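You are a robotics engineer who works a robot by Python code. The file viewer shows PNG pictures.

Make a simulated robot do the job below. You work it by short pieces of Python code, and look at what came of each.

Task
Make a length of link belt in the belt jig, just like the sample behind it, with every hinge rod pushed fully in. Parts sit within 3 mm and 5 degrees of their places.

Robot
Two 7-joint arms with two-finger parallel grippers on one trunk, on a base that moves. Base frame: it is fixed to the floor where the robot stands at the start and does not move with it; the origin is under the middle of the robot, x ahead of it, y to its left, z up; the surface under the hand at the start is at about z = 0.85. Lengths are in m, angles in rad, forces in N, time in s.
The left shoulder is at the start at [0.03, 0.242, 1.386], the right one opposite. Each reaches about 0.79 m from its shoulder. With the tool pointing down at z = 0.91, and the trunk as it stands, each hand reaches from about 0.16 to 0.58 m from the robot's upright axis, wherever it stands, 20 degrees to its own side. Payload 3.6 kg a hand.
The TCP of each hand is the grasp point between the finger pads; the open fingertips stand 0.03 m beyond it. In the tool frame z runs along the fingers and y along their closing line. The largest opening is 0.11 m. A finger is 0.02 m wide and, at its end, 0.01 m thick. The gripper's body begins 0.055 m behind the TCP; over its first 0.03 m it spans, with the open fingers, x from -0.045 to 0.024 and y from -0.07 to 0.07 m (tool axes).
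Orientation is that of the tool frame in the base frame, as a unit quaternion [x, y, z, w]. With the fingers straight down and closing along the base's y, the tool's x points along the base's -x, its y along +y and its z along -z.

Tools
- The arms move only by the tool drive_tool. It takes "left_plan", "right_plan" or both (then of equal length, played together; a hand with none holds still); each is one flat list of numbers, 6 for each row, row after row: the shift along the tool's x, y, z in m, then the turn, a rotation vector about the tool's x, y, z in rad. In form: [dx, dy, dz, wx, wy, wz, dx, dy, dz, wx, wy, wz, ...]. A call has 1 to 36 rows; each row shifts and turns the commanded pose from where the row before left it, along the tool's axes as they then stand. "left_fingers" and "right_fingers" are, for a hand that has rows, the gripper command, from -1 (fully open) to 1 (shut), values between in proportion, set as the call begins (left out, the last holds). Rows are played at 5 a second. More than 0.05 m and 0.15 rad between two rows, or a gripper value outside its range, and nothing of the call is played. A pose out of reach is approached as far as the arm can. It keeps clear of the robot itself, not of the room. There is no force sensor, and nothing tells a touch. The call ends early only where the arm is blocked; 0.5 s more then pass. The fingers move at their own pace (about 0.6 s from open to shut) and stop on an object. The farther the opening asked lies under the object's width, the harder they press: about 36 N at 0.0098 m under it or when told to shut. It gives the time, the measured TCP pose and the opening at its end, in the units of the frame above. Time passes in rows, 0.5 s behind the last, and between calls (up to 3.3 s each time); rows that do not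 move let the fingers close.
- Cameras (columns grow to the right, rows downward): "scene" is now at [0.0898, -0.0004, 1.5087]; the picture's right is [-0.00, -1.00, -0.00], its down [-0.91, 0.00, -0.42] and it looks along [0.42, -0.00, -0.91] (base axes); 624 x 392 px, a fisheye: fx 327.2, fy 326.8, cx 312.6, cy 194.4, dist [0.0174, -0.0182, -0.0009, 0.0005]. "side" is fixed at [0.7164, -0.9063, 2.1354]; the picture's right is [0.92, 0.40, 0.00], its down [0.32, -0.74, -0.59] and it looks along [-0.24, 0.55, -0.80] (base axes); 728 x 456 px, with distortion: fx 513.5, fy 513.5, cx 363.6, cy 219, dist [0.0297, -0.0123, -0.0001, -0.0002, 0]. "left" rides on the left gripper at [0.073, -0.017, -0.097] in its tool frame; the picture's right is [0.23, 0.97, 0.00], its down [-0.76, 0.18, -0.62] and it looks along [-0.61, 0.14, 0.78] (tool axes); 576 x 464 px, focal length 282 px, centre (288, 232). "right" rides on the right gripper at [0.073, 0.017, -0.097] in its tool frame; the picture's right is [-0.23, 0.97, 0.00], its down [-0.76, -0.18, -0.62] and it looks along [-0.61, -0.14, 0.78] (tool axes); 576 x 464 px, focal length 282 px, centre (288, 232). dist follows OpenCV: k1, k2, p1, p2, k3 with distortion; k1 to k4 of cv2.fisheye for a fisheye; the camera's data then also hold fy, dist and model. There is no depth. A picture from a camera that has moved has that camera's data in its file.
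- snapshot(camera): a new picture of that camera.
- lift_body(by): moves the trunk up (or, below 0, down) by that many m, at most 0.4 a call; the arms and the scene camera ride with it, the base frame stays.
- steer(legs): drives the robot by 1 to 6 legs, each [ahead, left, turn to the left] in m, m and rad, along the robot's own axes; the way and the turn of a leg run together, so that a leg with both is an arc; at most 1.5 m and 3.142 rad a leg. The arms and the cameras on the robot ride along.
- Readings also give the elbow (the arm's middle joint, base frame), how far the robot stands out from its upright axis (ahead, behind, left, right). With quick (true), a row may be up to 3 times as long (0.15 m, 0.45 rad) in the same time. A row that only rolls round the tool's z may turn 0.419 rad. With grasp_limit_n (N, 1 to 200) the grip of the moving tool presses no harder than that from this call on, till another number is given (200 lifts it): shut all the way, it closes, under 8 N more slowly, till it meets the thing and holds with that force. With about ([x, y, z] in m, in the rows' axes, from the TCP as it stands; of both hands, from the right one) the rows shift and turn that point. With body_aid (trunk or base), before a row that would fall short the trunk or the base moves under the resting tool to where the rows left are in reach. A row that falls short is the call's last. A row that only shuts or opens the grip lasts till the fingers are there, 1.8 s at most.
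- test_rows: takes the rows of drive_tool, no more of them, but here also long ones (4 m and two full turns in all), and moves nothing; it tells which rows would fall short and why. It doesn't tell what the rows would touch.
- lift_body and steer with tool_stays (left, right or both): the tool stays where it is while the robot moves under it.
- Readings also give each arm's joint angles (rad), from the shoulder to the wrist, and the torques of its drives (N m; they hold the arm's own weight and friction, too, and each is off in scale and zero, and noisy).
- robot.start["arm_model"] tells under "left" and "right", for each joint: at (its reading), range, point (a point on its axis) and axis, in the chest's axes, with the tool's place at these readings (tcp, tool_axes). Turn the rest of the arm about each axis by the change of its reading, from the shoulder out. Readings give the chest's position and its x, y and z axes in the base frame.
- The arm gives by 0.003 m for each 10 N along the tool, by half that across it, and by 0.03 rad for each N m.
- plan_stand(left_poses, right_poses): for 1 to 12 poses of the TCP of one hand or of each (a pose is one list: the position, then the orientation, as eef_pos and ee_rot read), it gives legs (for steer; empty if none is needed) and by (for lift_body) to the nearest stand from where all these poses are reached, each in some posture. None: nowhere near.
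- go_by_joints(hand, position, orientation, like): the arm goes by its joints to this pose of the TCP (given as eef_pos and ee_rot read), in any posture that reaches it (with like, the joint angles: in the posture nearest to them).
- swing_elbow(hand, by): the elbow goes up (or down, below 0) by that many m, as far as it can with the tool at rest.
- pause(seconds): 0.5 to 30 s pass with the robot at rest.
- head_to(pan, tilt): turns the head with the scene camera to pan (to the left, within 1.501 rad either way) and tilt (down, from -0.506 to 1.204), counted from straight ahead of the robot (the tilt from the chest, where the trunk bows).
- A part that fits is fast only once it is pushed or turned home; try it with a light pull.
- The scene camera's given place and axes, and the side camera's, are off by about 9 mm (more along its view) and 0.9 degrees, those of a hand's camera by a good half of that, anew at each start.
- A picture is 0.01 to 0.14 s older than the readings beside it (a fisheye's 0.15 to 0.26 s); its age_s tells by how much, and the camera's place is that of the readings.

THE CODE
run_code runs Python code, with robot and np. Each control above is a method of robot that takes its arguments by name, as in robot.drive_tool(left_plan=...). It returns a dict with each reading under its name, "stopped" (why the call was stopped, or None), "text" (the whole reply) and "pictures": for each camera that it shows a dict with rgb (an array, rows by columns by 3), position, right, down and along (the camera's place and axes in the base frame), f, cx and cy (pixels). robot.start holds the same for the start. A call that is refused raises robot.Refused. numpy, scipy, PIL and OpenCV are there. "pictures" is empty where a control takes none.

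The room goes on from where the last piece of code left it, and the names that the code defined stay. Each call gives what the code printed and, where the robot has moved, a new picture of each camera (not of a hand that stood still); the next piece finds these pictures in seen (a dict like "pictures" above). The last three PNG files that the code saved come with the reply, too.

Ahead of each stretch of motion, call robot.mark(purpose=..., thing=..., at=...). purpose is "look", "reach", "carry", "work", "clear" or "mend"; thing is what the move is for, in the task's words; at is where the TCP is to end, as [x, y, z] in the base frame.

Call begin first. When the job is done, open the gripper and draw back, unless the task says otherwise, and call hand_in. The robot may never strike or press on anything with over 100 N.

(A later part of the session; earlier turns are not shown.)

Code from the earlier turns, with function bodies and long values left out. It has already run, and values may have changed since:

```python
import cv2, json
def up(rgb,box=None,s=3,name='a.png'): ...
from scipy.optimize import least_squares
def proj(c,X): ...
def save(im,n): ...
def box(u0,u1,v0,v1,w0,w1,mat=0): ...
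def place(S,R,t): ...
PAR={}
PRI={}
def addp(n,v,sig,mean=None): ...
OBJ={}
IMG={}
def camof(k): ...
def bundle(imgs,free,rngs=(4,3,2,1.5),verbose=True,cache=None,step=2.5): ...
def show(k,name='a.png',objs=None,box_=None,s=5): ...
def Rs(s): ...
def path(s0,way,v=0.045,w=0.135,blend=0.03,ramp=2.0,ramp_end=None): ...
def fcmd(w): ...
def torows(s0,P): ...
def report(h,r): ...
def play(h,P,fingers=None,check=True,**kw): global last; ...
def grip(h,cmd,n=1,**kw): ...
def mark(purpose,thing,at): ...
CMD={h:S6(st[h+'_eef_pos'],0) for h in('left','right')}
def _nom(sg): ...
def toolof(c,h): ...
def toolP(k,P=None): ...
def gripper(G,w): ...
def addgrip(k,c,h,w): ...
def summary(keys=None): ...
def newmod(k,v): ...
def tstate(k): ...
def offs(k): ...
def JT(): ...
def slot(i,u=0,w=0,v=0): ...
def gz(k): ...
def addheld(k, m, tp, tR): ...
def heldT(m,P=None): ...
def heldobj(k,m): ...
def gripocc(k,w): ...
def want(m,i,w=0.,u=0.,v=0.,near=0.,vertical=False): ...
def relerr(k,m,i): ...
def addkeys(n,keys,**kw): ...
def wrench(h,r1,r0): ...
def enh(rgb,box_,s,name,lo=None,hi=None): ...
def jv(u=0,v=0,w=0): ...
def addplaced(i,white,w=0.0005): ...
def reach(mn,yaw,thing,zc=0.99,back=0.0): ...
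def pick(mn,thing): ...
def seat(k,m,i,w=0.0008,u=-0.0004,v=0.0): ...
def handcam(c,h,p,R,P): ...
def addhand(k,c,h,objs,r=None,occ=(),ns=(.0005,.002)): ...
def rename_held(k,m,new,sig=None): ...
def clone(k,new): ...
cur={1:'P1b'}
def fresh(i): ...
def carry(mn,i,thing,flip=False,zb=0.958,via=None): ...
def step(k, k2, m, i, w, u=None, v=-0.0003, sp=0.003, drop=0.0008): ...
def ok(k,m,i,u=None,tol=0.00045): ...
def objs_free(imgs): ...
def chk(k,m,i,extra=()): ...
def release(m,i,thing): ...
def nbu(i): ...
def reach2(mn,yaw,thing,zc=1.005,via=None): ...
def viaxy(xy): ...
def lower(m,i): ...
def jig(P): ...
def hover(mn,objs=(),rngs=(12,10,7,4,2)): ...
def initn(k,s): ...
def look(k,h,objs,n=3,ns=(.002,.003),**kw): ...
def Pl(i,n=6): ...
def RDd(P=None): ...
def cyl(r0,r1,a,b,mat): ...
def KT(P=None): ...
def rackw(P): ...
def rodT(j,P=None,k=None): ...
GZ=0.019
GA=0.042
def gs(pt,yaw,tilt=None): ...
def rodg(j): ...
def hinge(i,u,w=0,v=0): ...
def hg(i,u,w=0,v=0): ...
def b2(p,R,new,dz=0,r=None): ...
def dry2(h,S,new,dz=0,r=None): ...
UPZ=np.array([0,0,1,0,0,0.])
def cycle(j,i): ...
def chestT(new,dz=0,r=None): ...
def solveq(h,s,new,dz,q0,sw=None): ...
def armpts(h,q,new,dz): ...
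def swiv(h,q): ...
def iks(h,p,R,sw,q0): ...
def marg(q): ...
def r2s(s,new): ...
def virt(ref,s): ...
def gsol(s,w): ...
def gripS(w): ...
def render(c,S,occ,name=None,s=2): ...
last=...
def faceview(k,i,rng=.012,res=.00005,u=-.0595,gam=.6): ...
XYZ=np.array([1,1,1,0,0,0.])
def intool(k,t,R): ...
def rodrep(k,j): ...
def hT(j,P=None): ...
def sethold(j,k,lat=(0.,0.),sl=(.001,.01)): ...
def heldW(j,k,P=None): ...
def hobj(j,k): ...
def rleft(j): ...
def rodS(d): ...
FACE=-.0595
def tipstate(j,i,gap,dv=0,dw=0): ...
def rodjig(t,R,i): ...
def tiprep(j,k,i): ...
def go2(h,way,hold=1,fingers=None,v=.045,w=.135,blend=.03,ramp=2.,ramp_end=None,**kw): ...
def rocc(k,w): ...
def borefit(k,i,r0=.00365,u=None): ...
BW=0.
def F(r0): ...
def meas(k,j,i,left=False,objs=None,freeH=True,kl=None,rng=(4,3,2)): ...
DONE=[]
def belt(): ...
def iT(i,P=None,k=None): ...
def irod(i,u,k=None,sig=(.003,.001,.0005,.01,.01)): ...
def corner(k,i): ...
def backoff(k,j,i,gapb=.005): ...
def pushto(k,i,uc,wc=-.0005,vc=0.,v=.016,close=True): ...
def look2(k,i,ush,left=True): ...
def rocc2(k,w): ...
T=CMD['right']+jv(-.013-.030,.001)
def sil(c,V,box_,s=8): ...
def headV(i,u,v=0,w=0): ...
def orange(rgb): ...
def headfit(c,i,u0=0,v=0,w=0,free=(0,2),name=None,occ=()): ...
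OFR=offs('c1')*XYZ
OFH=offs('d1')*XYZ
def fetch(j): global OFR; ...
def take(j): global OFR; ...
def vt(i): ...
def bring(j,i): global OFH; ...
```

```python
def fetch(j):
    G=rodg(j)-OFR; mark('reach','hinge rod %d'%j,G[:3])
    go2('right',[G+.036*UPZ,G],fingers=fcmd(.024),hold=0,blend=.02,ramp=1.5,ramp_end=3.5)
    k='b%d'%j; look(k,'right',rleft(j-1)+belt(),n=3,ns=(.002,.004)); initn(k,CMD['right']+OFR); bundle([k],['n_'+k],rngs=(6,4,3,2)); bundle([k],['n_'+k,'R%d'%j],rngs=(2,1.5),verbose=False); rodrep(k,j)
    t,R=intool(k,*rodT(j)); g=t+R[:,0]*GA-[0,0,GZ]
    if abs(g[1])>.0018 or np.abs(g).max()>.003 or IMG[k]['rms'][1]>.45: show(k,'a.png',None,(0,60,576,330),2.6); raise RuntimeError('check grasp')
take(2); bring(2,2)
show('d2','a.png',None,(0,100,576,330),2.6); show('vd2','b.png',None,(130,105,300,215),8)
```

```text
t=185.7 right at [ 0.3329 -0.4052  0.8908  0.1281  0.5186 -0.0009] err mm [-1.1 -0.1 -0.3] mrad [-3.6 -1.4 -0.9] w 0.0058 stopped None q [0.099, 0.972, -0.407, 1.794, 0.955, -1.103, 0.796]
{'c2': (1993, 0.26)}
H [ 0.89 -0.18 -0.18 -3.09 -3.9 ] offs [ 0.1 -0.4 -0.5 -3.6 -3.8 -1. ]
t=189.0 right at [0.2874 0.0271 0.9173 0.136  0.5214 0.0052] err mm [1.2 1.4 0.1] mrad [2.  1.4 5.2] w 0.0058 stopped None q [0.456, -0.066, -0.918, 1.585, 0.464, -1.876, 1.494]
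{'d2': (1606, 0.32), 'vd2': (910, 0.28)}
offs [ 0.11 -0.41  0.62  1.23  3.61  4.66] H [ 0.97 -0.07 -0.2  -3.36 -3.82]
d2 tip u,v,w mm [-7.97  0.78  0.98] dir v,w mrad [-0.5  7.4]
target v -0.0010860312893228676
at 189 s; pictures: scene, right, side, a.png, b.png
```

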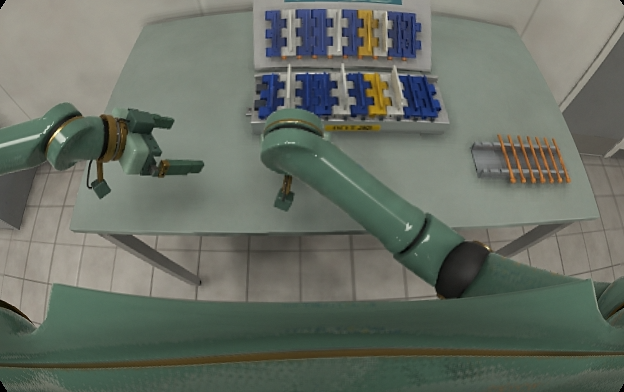

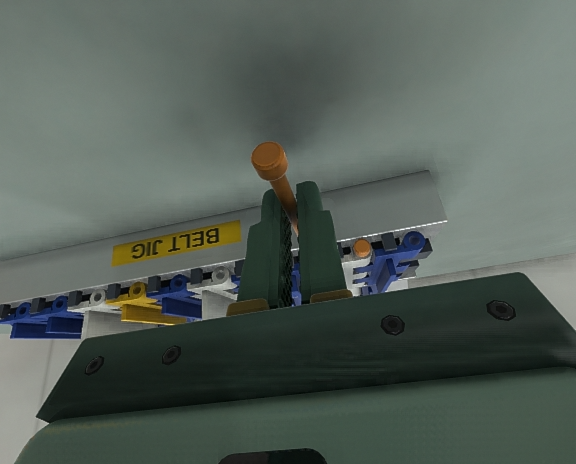

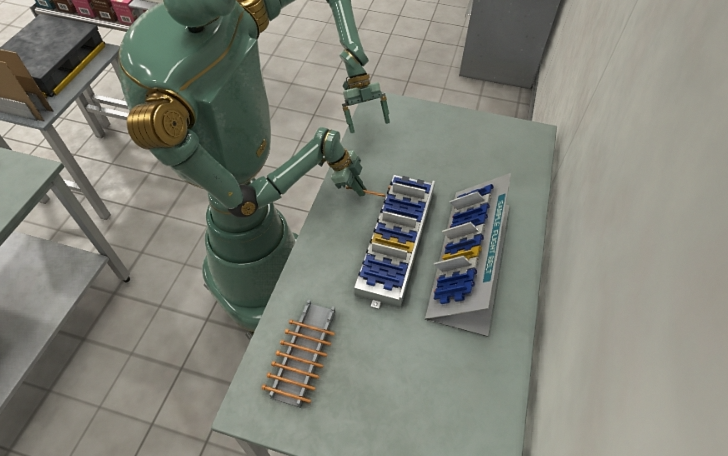

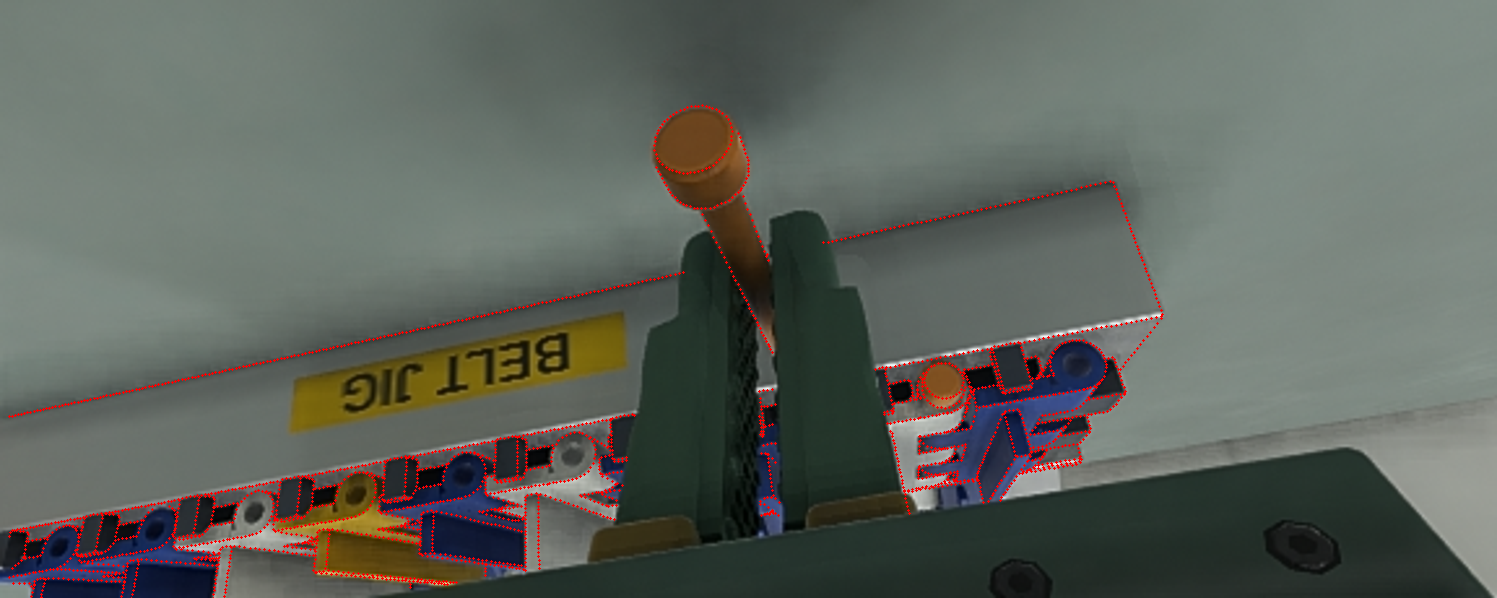

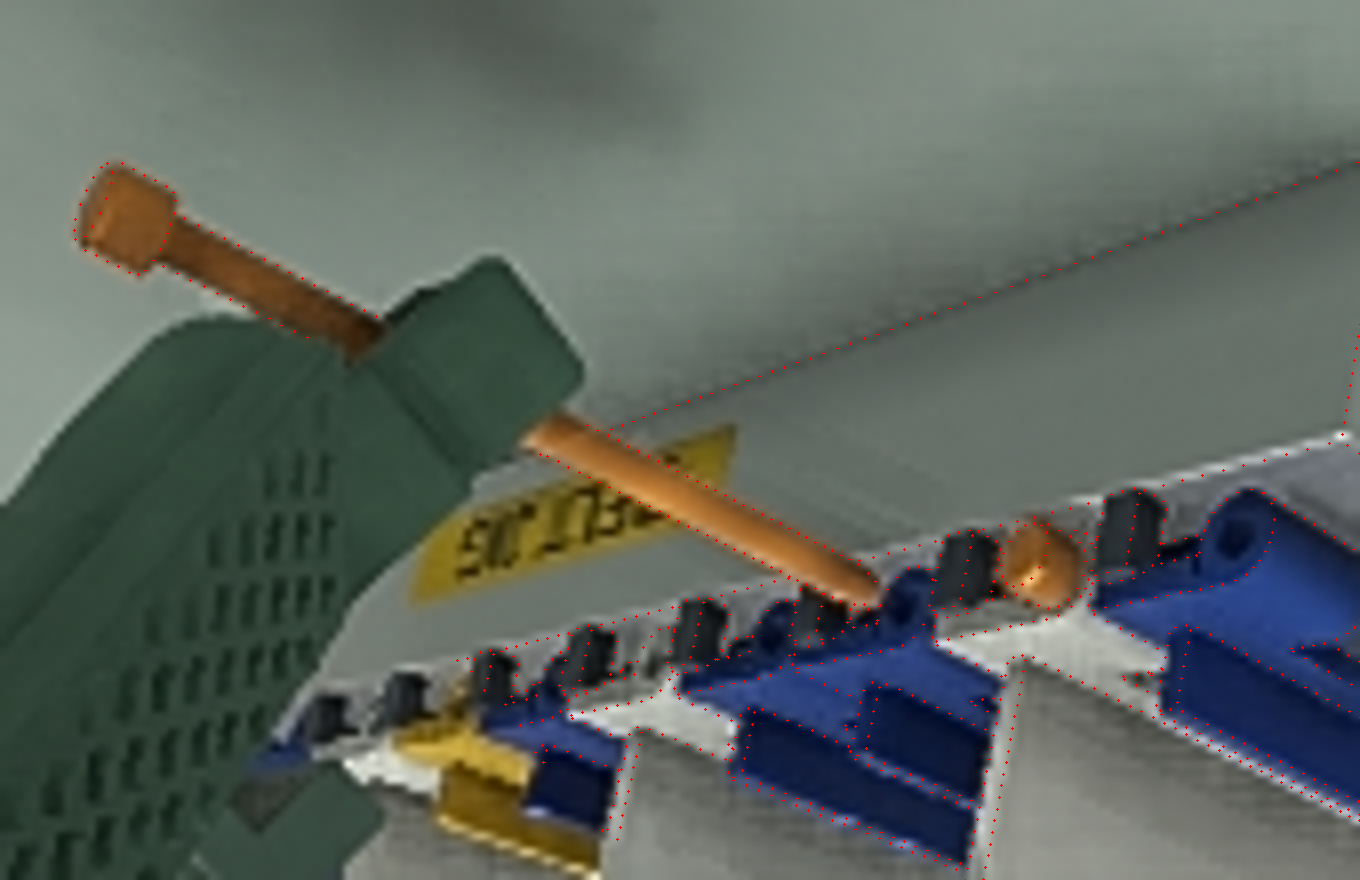

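```python
def insert(j,i,depth=.052):
    tip,d=rodjig(*heldW(j,'d%d'%j),i); dv=.75*(vt(i)-tip[1]); dw=.9*(-tip[2])
    if np.hypot(dv,dw)>.0025 or np.abs(d).max()>.015 or not -.013<tip[0]<-.005: raise RuntimeError('check tip')
    c0=CMD['right'].copy(); r0=last; E=c0+jv(depth-tip[0],dv+.02*d[0],dw+.0003+.02*d[1]); mark('work','hinge rod %d'%j,E[:3])
    P=np.array([c0+jv(.003,dv,dw),c0+jv(.003-tip[0],dv,dw)]); Q=path(P[-1],[E],v=.014,ramp=.6,ramp_end=1.5)
    play('right',np.vstack([P,Q])); f=F(r0); print('F',f)
    q=PAR['H%d'%j]; addp('H%d'%j,q,[.002,.0003,.0003,.003,.01]); u0=q[0]
    tip,d=meas('g%dr'%j,j,i,False)
    if np.abs(f).max()>8 or abs(tip[0]-depth)>.004 or abs(PAR['H%d'%j][0]-u0)>.002: raise RuntimeError('check insertion')
def behind(j,i):
    k='g%dr'%j; mark('work','hinge rod %d'%j,hg(i,-.152,.0045)[:3])
    ush=backoff(k,j,i,.006); ko=irod(i,ush,'I%da'%i); k='h%d'%j
    look(k,'right',belt()+[ko],n=3,ns=(.002,.004)); bundle([k],['n_'+k],rngs=(4,3,2),verbose=False); bundle([k],['n_'+k,ko],rngs=(4,3,2,1.5))
    c=corner(k,i); print('rod',np.round(PAR[ko]*1000,2),'corner',np.round(c*1000,2),headfit(camof(k),i,PAR[ko][0],0,0,free=(1,2)))
    if PAR[ko][0]-RDd()['hl']-c[0]<.003 or np.abs(c[1:]).max()>.003: raise RuntimeError('check head')
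insert(2,2); show('g2r','a.png',None,(0,60,576,330),2.6)
behind(2,2); show('h2','b.png',None,(150,150,450,330),5)
```

```text
t=190.7 right at [0.346  0.0339 0.9174 0.133  0.5231 0.0017] err mm [0.2 0.9 0.6] mrad [-1.   3.1  1.7] w 0.0058 stopped None q [0.604, -0.105, -0.88, 1.354, 0.487, -1.728, 1.398]
F [-1.5 -0.4  1.7]
{'g2r': (1885, 0.34)}
offs [-1.57 -1.04  0.07  1.17 -1.9   3.04] H [ 1.03 -0.05 -0.18 -4.11 -5.29]
g2r tip u,v,w mm [50.22 -0.29 -0.36] dir v,w mrad [-1.3  3.4]
t=192.3 right at [0.2754 0.026  0.9211 0.1355 0.5232 0.0031] err mm [-2.4  2.  -0.6] mrad [1.5 3.2 3.1] w 0.0198 stopped None q [0.424, -0.07, -0.911, 1.628, 0.457, -1.915, 1.499]
{'h2': (1564, 0.31)}
rod [-67.89   0.07   0.03  -3.09  -0.33] corner [-81.59   0.54  -0.29] [-67.89   0.13  -0.75]
at 192 s; pictures: scene, right, side, a.png, b.png
```

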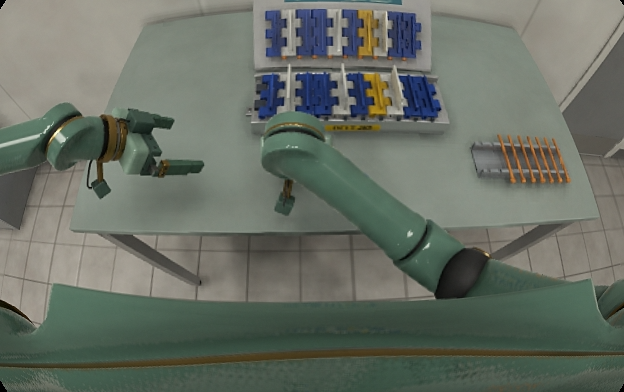

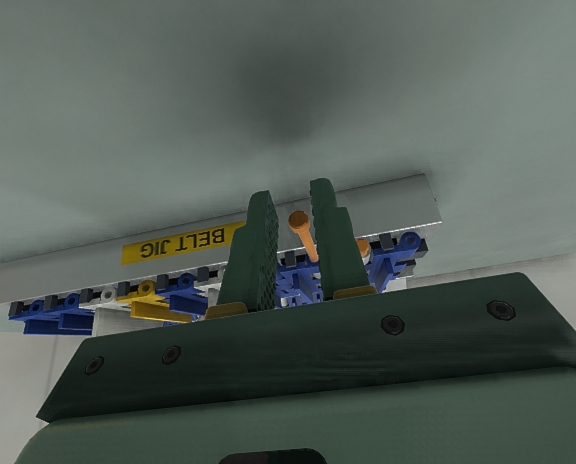

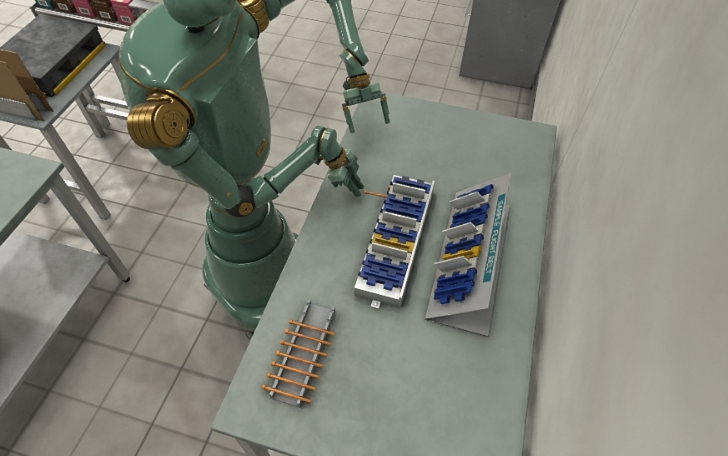

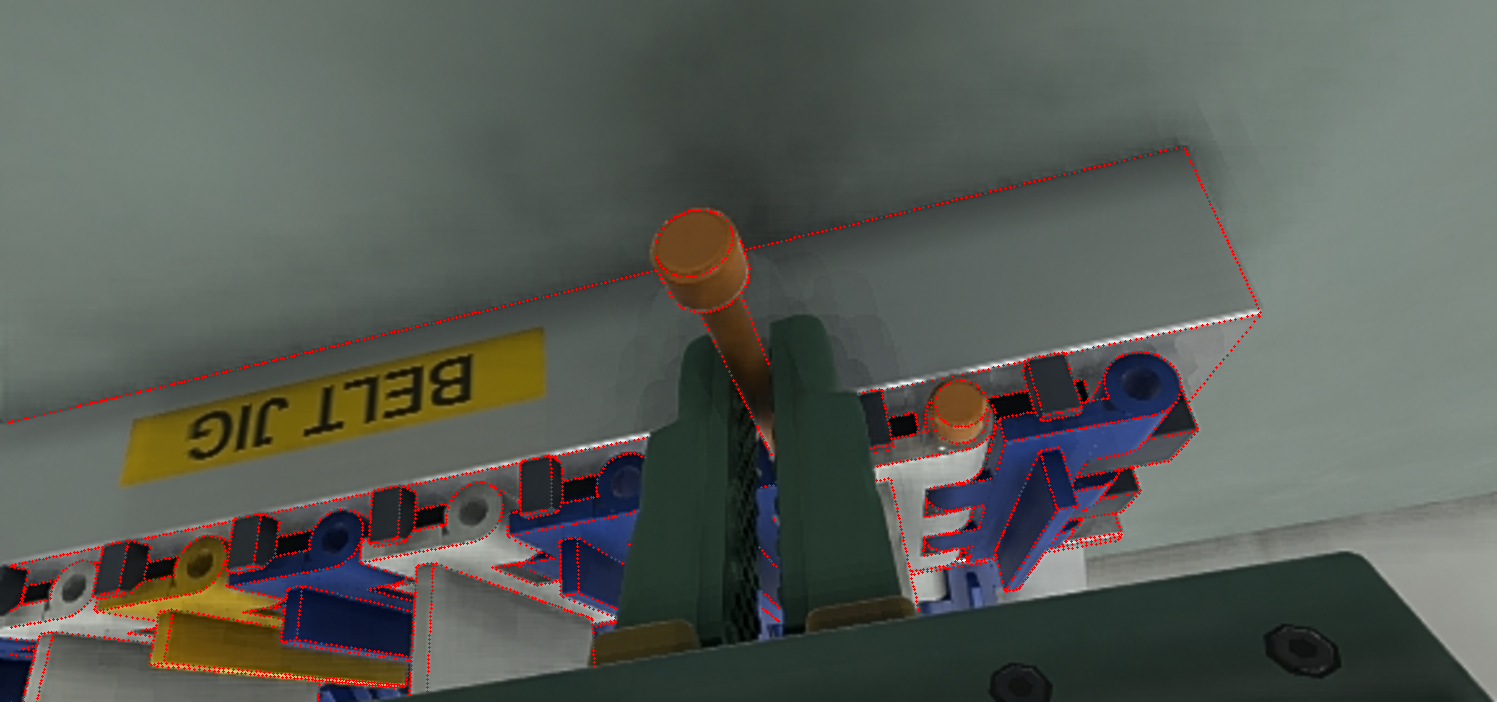

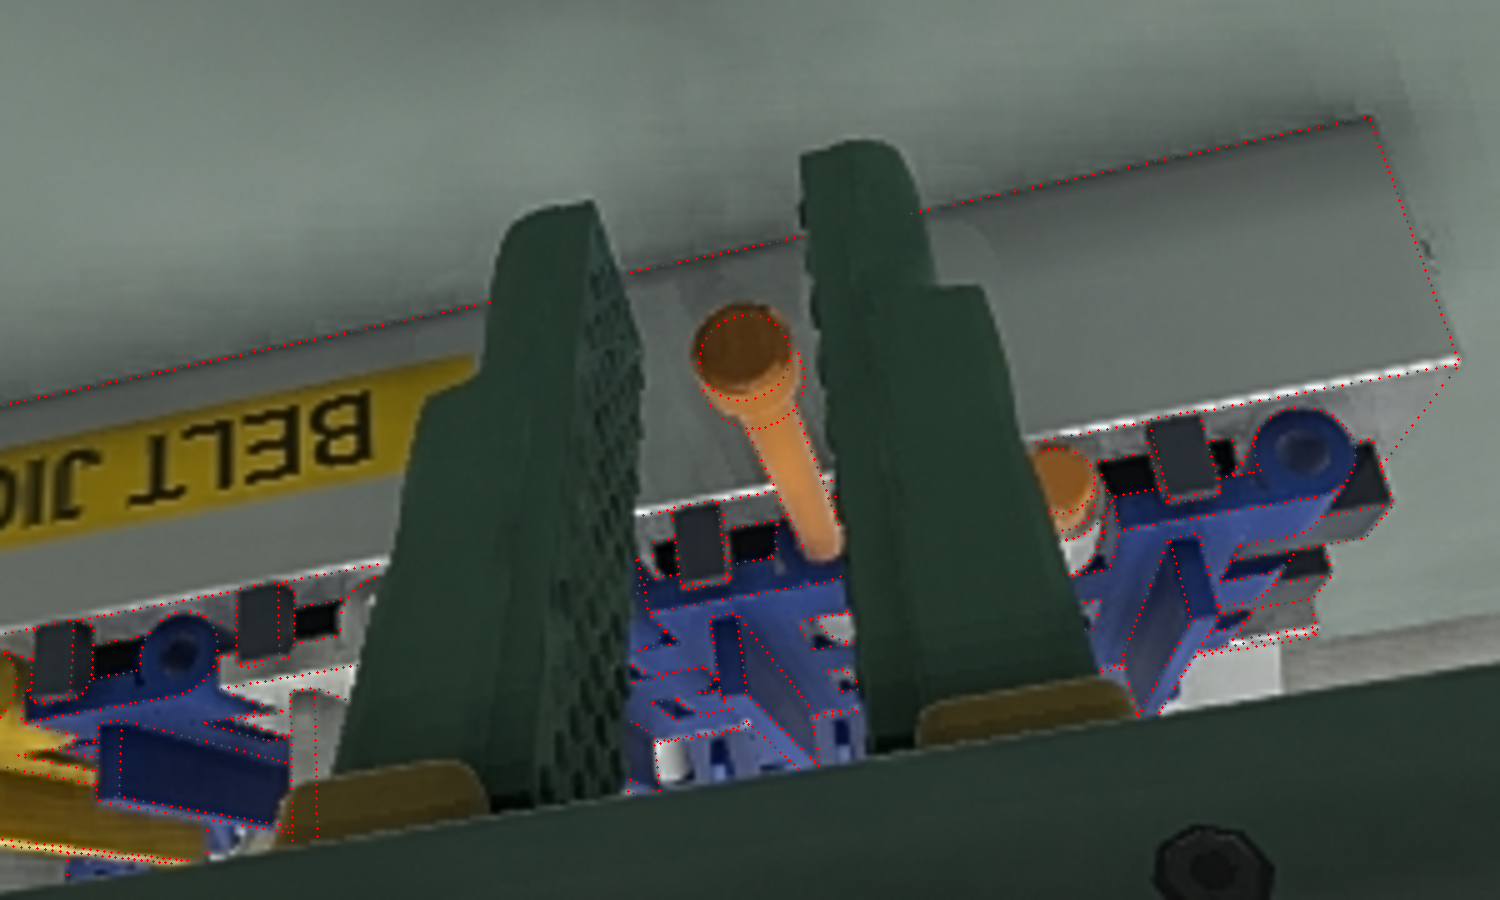

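```python
def home(j,i,over=.006):
    k='h%d'%j; c=corner(k,i); c0=CMD['right'].copy(); r0=last; dv=-.0004-c[1]; dw=-.0005-c[2]
    A=c0+jv(.008,dv,dw); B=c0+jv(-.013-c[0],dv,dw); E=c0+jv(-.0091+over-c[0],dv-.0006,dw+.0002)
    mark('work','hinge rod %d'%j,(c0+jv(-.009-c[0],dv,dw))[:3])
    P=path(c0,[A,B],v=.017,blend=.004,ramp=1.5,ramp_end=1.2)
    play('right',np.vstack([c0[None],P,B+(E-B)*.55,E]),1); f=F(r0); k='j%d'%j
    look(k,'right',belt(),n=3,ns=(.002,.004)); bundle([k],['n_'+k],rngs=(5,4,3,2,1.5),verbose=False); c=corner(k,i); print('F',f,'corner',np.round(c*1000,2),IMG[k]['rms'],'offs',np.round(offs(k)*1000,1))
    if not(-30<f[0]<-7 and -.0099<c[0]<-.0075): raise RuntimeError('check home')
def away(j,i):
    T=CMD['right']+jv(-.034,.0006); mark('clear','hinge rod %d'%j,T[:3])
    go2('right',[T],v=.025,hold=0,ramp=1.2,ramp_end=1.)
    irod(i,0.,sig=(.001,.0005,.0005,.004,.004)); DONE.append('I%d'%i)
    kl='vk%d'%j; look(kl,'left',belt(),n=6,ns=(.004,.008)); initn(kl,tstate('v1'))
    s=CMD['right']; OBJ['RO_'+kl]=((lambda P,s=s.copy(): place([box(-.012,.012,-.016,.016,-.06,.032,9),box(-.05,.03,-.075,.075,-.12,-.045,9)],Rs(s),s[:3])),[]); IMG[kl]['occ']=list(IMG[kl]['occ'])+['RO_'+kl]
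    bundle([kl],['n_'+kl],rngs=(3,2,1.5),verbose=False); return kl
home(2,2); kl=away(2,2); print([headfit(camof(kl),i) for i in(1,2)]); show(kl,'a.png',None,(200,145,295,205),14)
```

```text
t=195.4 right at [0.3506 0.0327 0.922  0.1375 0.5111 0.0034] err mm [-5.2 -0.2  0.3] mrad [ 3.5 -8.9  3.4] w 0.0003 stopped None q [0.627, -0.106, -0.871, 1.339, 0.517, -1.737, 1.389]
F [-17.3  -0.3   0.1] corner [-8.75 -0.95 -0.09] (1984, 0.32) offs [ -7.2  -1.3   0.5   5.  -12.6   4. ]
t=196.6 right at [0.3226 0.0297 0.9215 0.1331 0.5212 0.0018] err mm [ 0.6  0.7 -0.2] mrad [-0.9  1.2  1.8] w 0.0003 stopped None q [0.548, -0.082, -0.894, 1.466, 0.497, -1.812, 1.447]
[array([-0.36,  0.  ,  0.48]), array([-0.33,  0.  ,  0.49])]
at 197 s; pictures: scene, right, side, a.png
```

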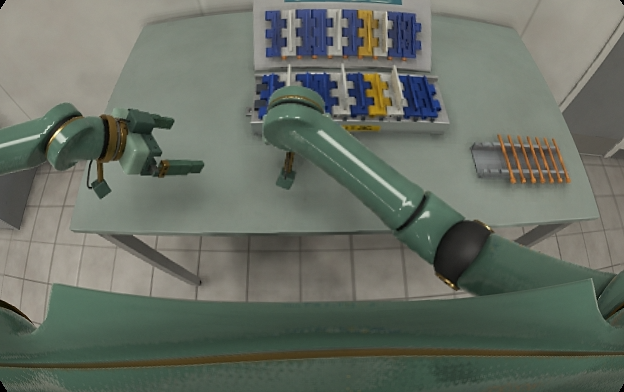

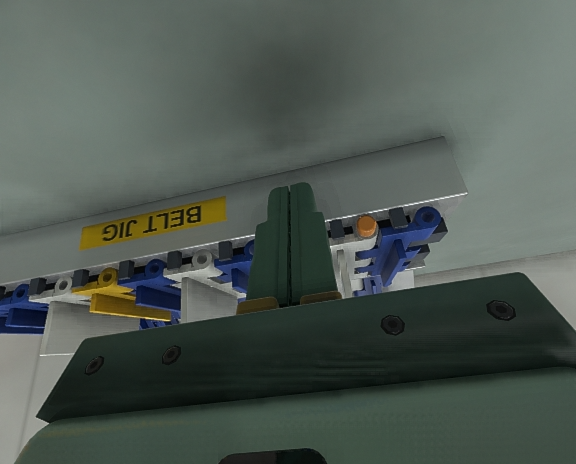

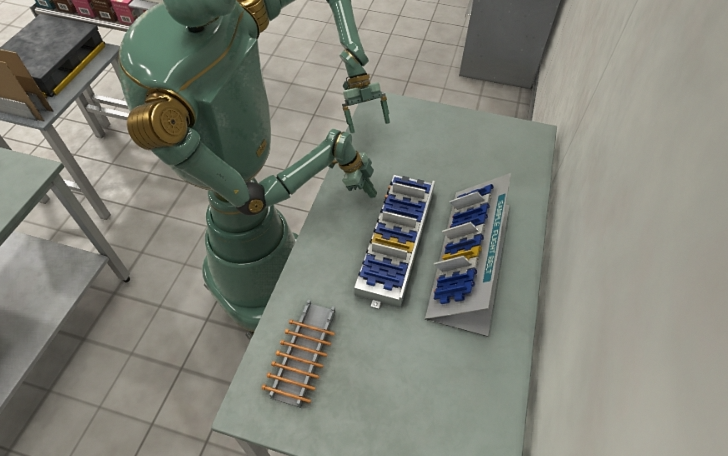

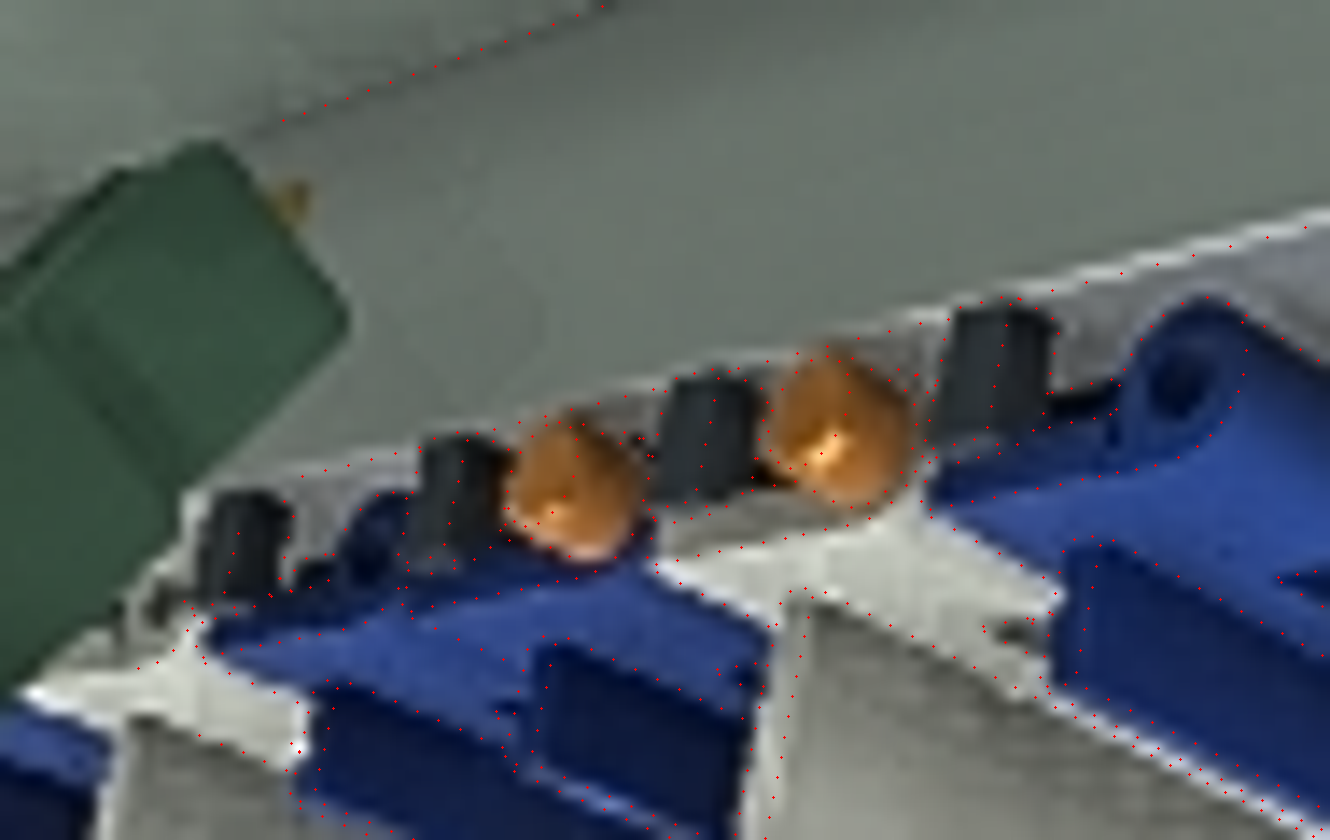

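```python
def rodcycle(j,left=True):
    fetch(j); take(j); bring(j,j); show('d%d'%j,'a.png',None,(0,100,576,330),2.6); insert(j,j); behind(j,j); home(j,j); kl=away(j,j)
    print([headfit(camof(kl),i) for i in range(1,j+1)]); show(kl,'b.png',None,(165,145,295,215),11)
rodcycle(3)
```

```text
t=199.8 right at [ 0.3377 -0.4362  0.8895  0.1331  0.5212  0.0018] err mm [-1.6 -0.4 -1.4] mrad [1.4 1.2 1.8] w 0.0241 stopped None q [0.075, 1.007, -0.363, 1.723, 1.028, -1.023, 0.667]
{'b3': (1935, 0.3)}
b3 rod 3 grip pt in tool mm [-0.96  0.51 18.32] yaw,pitch mrad -2.7 -1.1
t=200.9 right at [ 0.338  -0.4358  0.8896  0.1286  0.5187  0.0011] err mm [-1.3  0.  -1.3] mrad [-3.1 -1.3  1.1] w 0.0057 stopped None q [0.079, 1.005, -0.363, 1.723, 1.025, -1.03, 0.675]
{'c3': (1919, 0.27)}
H [ 0.18 -0.13  1.02 -2.84 -1.96] offs [ 0.2 -0.3 -1.4 -4.6 -2.2  2.1]
t=204.7 right at [ 0.2898 -0.0118  0.9132  0.1291  0.5188  0.003 ] err mm [-1.3  0.8 -2.2] mrad [-4.9 -1.2  3. ] w 0.006 stopped None q [0.405, 0.019, -0.86, 1.681, 0.483, -1.873, 1.44]
{'d3': (1682, 0.31), 'vd3': (1054, 0.31)}
offs [-0.73 -1.38 -2.54 -5.29 -1.23  3.08] H [ 0.2  -0.02  0.98 -3.14 -1.99]
d3 tip u,v,w mm [-9.98 -1.08 -3.31] dir v,w mrad [-6.7  0.7]
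target v 0.09690010413396373
Traceback (most recent call last):
  File "code106", line 5, in <module>
    rodcycle(3)
    ~~~~~~~~^^^
  File "code106", line 3, in rodcycle
    fetch(j); take(j); bring(j,j); show('d%d'%j,'a.png',None,(0,100,576,330),2.6); insert(j,j); behind(j,j); home(j,j); kl=away(j,j)
                                                                                   ~~~~~~^^^^^
  File "code104", line 4, in insert
    if np.hypot(dv,dw)>.0025 or np.abs(d).max()>.015 or not -.013<tip[0]<-.005: raise RuntimeError('check tip')
                                                                                ^^^^^^^^^^^^^^^^^^^^^^^^^^^^^^^
RuntimeError: check tip
at 205 s; pictures: scene, right, side, a.png
```

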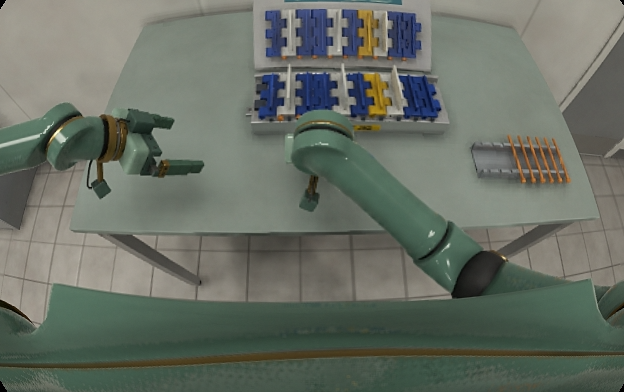

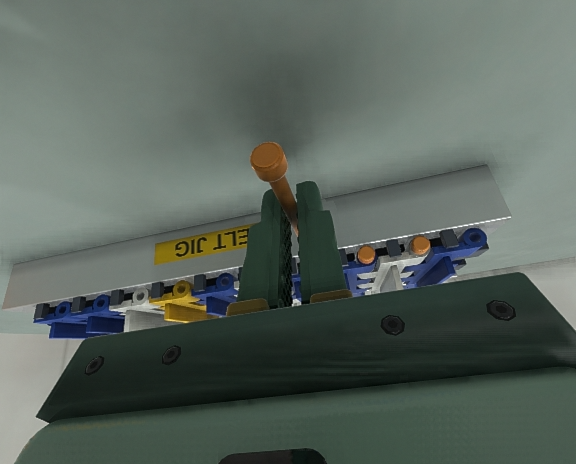

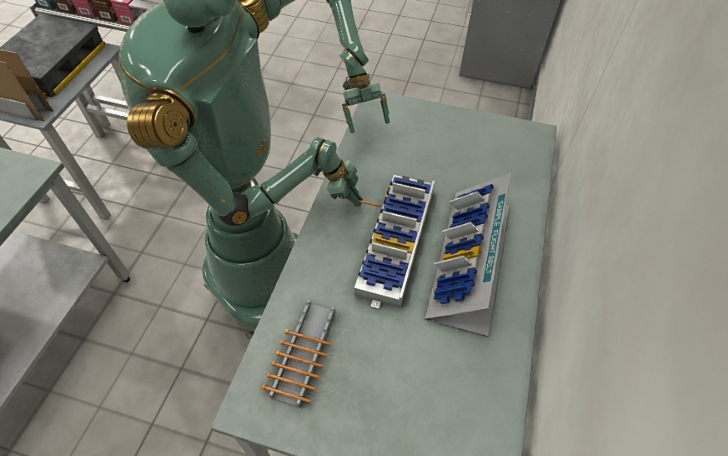

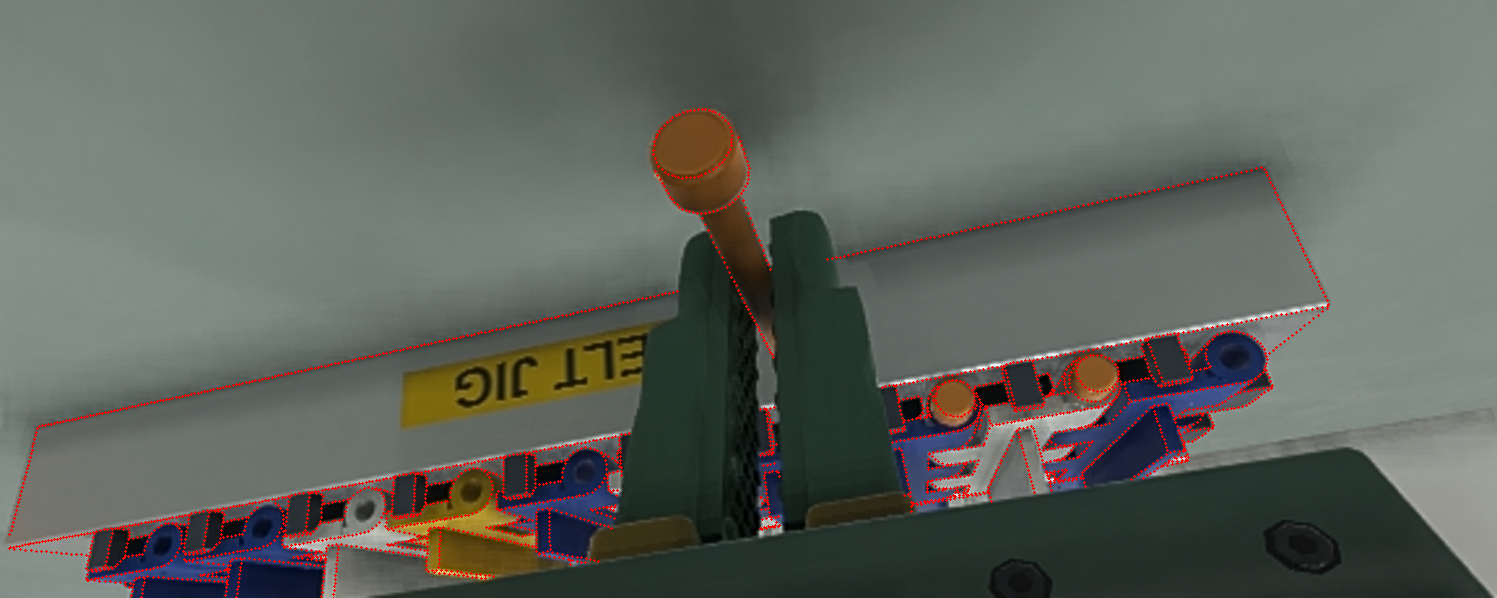

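```python
DK={}
def nudge(j,i):
    k=DK.get(j,'d%d'%j); tip,d=rodjig(*heldW(j,k),i); c0=CMD['right'].copy(); du=max(0,-.004-tip[0])
    E=c0+jv(du,.8*(vt(i)-tip[1]),.85*(-tip[2])); play('right',np.array([E-jv(du/2),E]))
    k=k+'n'; DK[j]=k; return meas(k,j,i,True)
def insert(j,i,depth=.052):
    tip,d=rodjig(*heldW(j,DK.get(j,'d%d'%j)),i)
    if np.hypot(vt(i)-tip[1],tip[2])>.0015 and tip[0]<-.006 and np.abs(tip[1:]).max()<.005: tip,d=nudge(j,i)
    dv=.75*(vt(i)-tip[1]); dw=.9*(-tip[2])
    if np.hypot(dv,dw)>.0013 or np.abs(d).max()>.015 or not -.013<tip[0]<-.002: raise RuntimeError('check tip')
    c0=CMD['right'].copy(); r0=last; E=c0+jv(depth-tip[0],dv+.02*d[0],dw+.0003+.02*d[1]); mark('work','hinge rod %d'%j,E[:3])
    P=np.array([c0+jv(min(.003,-tip[0]/2),dv,dw),c0+jv(.003-tip[0],dv,dw)]); Q=path(P[-1],[E],v=.014,ramp=.6,ramp_end=1.5)
    play('right',np.vstack([P,Q])); f=F(r0); print('F',f)
    q=PAR['H%d'%j]; addp('H%d'%j,q,[.002,.0003,.0003,.003,.01]); u0=q[0]
    tip,d=meas('g%dr'%j,j,i,False)
    if np.abs(f).max()>8 or abs(tip[0]-depth)>.004 or abs(PAR['H%d'%j][0]-u0)>.002: raise RuntimeError('check insertion')
def rest(j):
    insert(j,j); behind(j,j); home(j,j); kl=away(j,j)
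    print([headfit(camof(kl),i) for i in range(1,j+1)]); show(kl,'b.png',None,(165,145,295,215),11)
OFH=np.mean([offs(k) for k in('d1','d2','d3')],0)*XYZ
rest(3)
```

```text
t=205.4 right at [ 0.2973 -0.0103  0.918   0.1286  0.5187  0.0011] err mm [ 0.4  0.6 -0.3] mrad [-5.4 -1.3  1.1] w 0.006 stopped None q [0.419, 0.01, -0.85, 1.667, 0.49, -1.874, 1.431]
{'d3n': (1781, 0.32), 'vd3n': (1033, 0.32)}
offs [-0.59 -1.7  -2.01 -6.   -2.69  2.34] H [ 0.19 -0.02  0.97 -3.19 -2.  ]
d3n tip u,v,w mm [-3.93 -0.55 -0.09] dir v,w mrad [-7.5 -0.7]
t=207.2 right at [ 0.3515 -0.0032  0.9181  0.1272  0.5188  0.0035] err mm [-0.8 -0.  -0.5] mrad [-6.8 -1.2  3.5] w 0.006 stopped None q [0.569, -0.016, -0.834, 1.461, 0.529, -1.751, 1.363]
F [-1.3  0.1 -1.2]
{'g3r': (2248, 0.35)}
offs [-1.71 -2.54 -1.01 -4.65 -5.07  3.71] H [ 0.23 -0.02  0.98 -3.5  -2.73]
g3r tip u,v,w mm [50.78 -0.78  1.13] dir v,w mrad [-6.4 -2.3]
t=208.9 right at [ 0.2843 -0.0125  0.9228  0.1291  0.5188  0.003 ] err mm [ 0.7 -0.5 -0. ] mrad [-4.9 -1.2  3. ] w 0.02 stopped None q [0.38, 0.007, -0.845, 1.724, 0.482, -1.92, 1.44]
{'h3': (1710, 0.31)}
rod [-67.75  -0.13   0.03  -2.81  -0.99] corner [-79.01   0.29  -0.38] [-67.75  -0.18  -1.02]
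t=212.0 right at [ 0.3548 -0.0041  0.9224  0.1345  0.5109  0.0001] err mm [-4.2 -0.8 -0.5] mrad [ 0.5 -9.1  0.1] w 0.0 stopped None q [0.574, -0.028, -0.812, 1.45, 0.536, -1.765, 1.34]
F [-13.8  -0.1  -1.6] corner [-8.72 -0.63 -0.17] (2338, 0.34) offs [ -5.4  -2.4  -0.8  -0.3 -12.9   1.6]
t=213.0 right at [ 0.3242 -0.0085  0.9219  0.1307  0.5192  0.0005] err mm [-1.  -1.3 -1. ] mrad [-3.3 -0.8  0.5] w 0.0 stopped None q [0.496, 0.002, -0.841, 1.581, 0.52, -1.833, 1.403]
[array([-0.47,  0.  ,  0.39]), array([-0.79,  0.  ,  0.58]), array([-0.49,  0.  ,  0.6 ])]
at 213 s; pictures: scene, right, side, b.png
```

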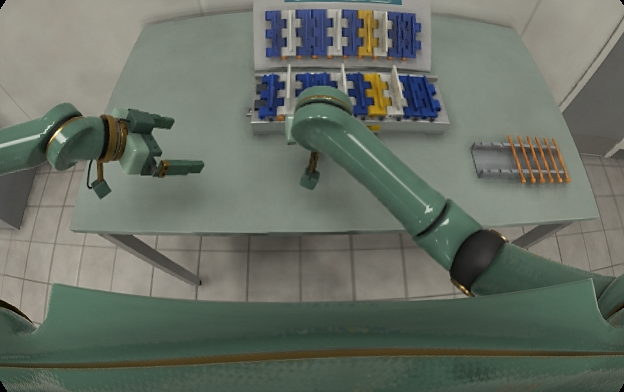

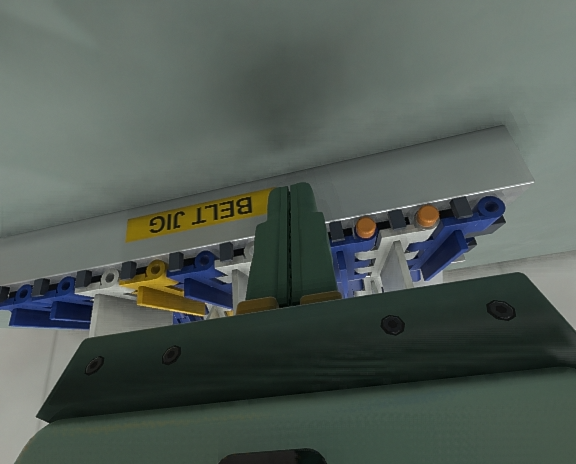

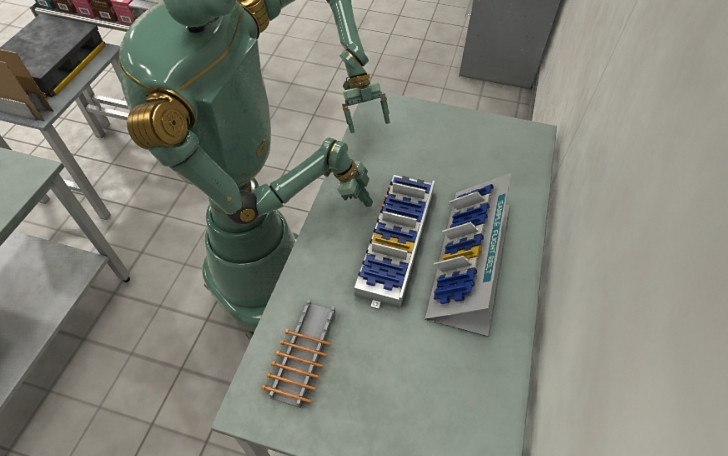

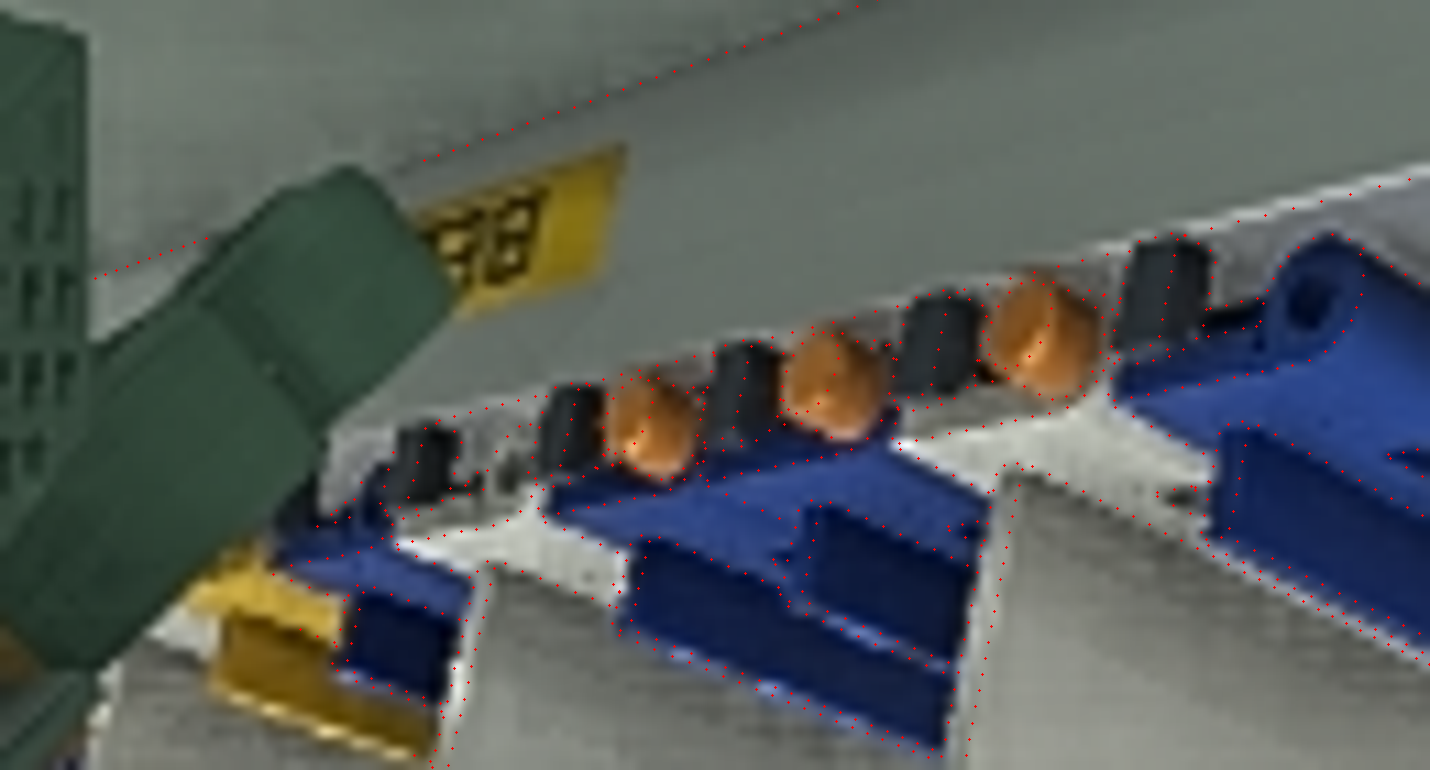

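```python
def rodcycle(j):
    global OFH,OFR
    OFH=np.mean([offs('d%d'%a) for a in range(max(1,j-4),j)],0)*XYZ; OFR=np.mean([offs('c%d'%a) for a in range(max(1,j-3),j)],0)*XYZ
    fetch(j); take(j); bring(j,j); show('d%d'%j,'a.png',None,(0,100,576,330),2.6); rest(j)
rodcycle(4)
```

```text
t=216.5 right at [ 0.3415 -0.4647  0.8897  0.1307  0.5192  0.0005] err mm [-1.2 -0.2 -1.5] mrad [-1.  -0.8  0.5] w 0.024 stopped None q [0.051, 1.026, -0.305, 1.66, 1.1, -0.983, 0.552]
{'b4': (1941, 0.31)}
b4 rod 4 grip pt in tool mm [-1.75  0.87 18.78] yaw,pitch mrad 1.7 -1.4
t=218.4 right at [ 0.3431 -0.4641  0.8906  0.1307  0.5192  0.0005] err mm [ 0.4  0.4 -0.6] mrad [-1.  -0.8  0.5] w 0.0058 stopped None q [0.056, 1.023, -0.309, 1.658, 1.1, -0.988, 0.553]
{'c4': (1924, 0.28)}
H [ 0.33 -0.16  0.57 -3.88 -1.11] offs [ 0.6 -0.6 -1.4 -0.6 -1.2  0.7]
t=222.2 right at [ 0.2973 -0.051   0.9161  0.1325  0.5186  0.    ] err mm [ 0.8 -1.3 -1.1] mrad [-1.5 -1.4  0. ] w 0.0058 stopped None q [0.37, 0.105, -0.799, 1.775, 0.527, -1.876, 1.386]
{'d4': (1823, 0.33), 'vd4': (1112, 0.32)}
offs [-0.33 -2.22 -1.36 -2.62 -2.05  0.94] H [ 0.32 -0.08  0.53 -4.08 -1.31]
d4 tip u,v,w mm [-9.11 -1.29 -0.89] dir v,w mrad [-5.  -0.7]
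target v 0.14204966653453682
t=222.9 right at [ 0.3024 -0.0499  0.9173  0.1325  0.5186  0.    ] err mm [ 0.9 -2.  -0.7] mrad [-1.5 -1.4  0. ] w 0.0058 stopped None q [0.384, 0.096, -0.794, 1.758, 0.531, -1.874, 1.379]
{'d4n': (1892, 0.33), 'vd4n': (1094, 0.32)}
offs [ 0.28 -2.5  -0.37 -2.13 -2.75  0.41] H [ 0.31 -0.06  0.53 -3.92 -1.25]
d4n tip u,v,w mm [-3.44 -0.44  0.78] dir v,w mrad [-4.4 -1.5]
t=224.7 right at [ 0.3553 -0.0412  0.9183  0.1325  0.5167  0.0002] err mm [-1.1 -1.   0.7] mrad [-1.5 -3.3  0.2] w 0.0058 stopped None q [0.518, 0.056, -0.768, 1.553, 0.55, -1.765, 1.299]
F [ 0.7  0.  -2.1]
{'g4r': (2401, 0.33)}
offs [-2.29 -2.15  0.4  -0.8  -7.54  1.22] H [ 0.24  0.03  0.53 -5.   -3.47]
g4r tip u,v,w mm [49.35  0.73  0.88] dir v,w mrad [-4.1 -4.1]
t=226.4 right at [ 0.2868 -0.0513  0.9215  0.1325  0.5167  0.0002] err mm [-1.  -0.9  0. ] mrad [-1.5 -3.3  0.2] w 0.0202 stopped None q [0.339, 0.098, -0.791, 1.82, 0.522, -1.916, 1.391]
{'h4': (1737, 0.32)}
rod [-68.68   0.81  -0.04  -5.18  -1.09] corner [-82.04  -1.3   -1.31] [-68.68   0.85  -1.38]
t=229.1 right at [ 0.3588 -0.0402  0.9223  0.132   0.5103 -0.0013] err mm [-7.2 -0.5 -0.2] mrad [-2.  -9.7 -1.3] w 0.0 stopped None q [0.541, 0.051, -0.764, 1.532, 0.574, -1.772, 1.293]
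F [-15.3   0.2  -3.7] corner [-8.73  1.39  0.14] (2546, 0.33) offs [ -7.7  -1.8  -0.    1.5 -14.    1.4]
t=230.1 right at [ 0.332  -0.0448  0.9227  0.1307  0.5192  0.0005] err mm [-0.2 -1.2  0.2] mrad [-3.3 -0.8  0.5] w 0.0 stopped None q [0.464, 0.079, -0.785, 1.662, 0.557, -1.834, 1.351]
[array([-0.45,  0.  ,  0.41]), array([-0.78,  0.  ,  0.48]), array([-0.52,  0.  ,  0.5 ]), array([-0.96,  0.  ,  0.43])]
at 230 s; pictures: scene, right, side, a.png, b.png
```

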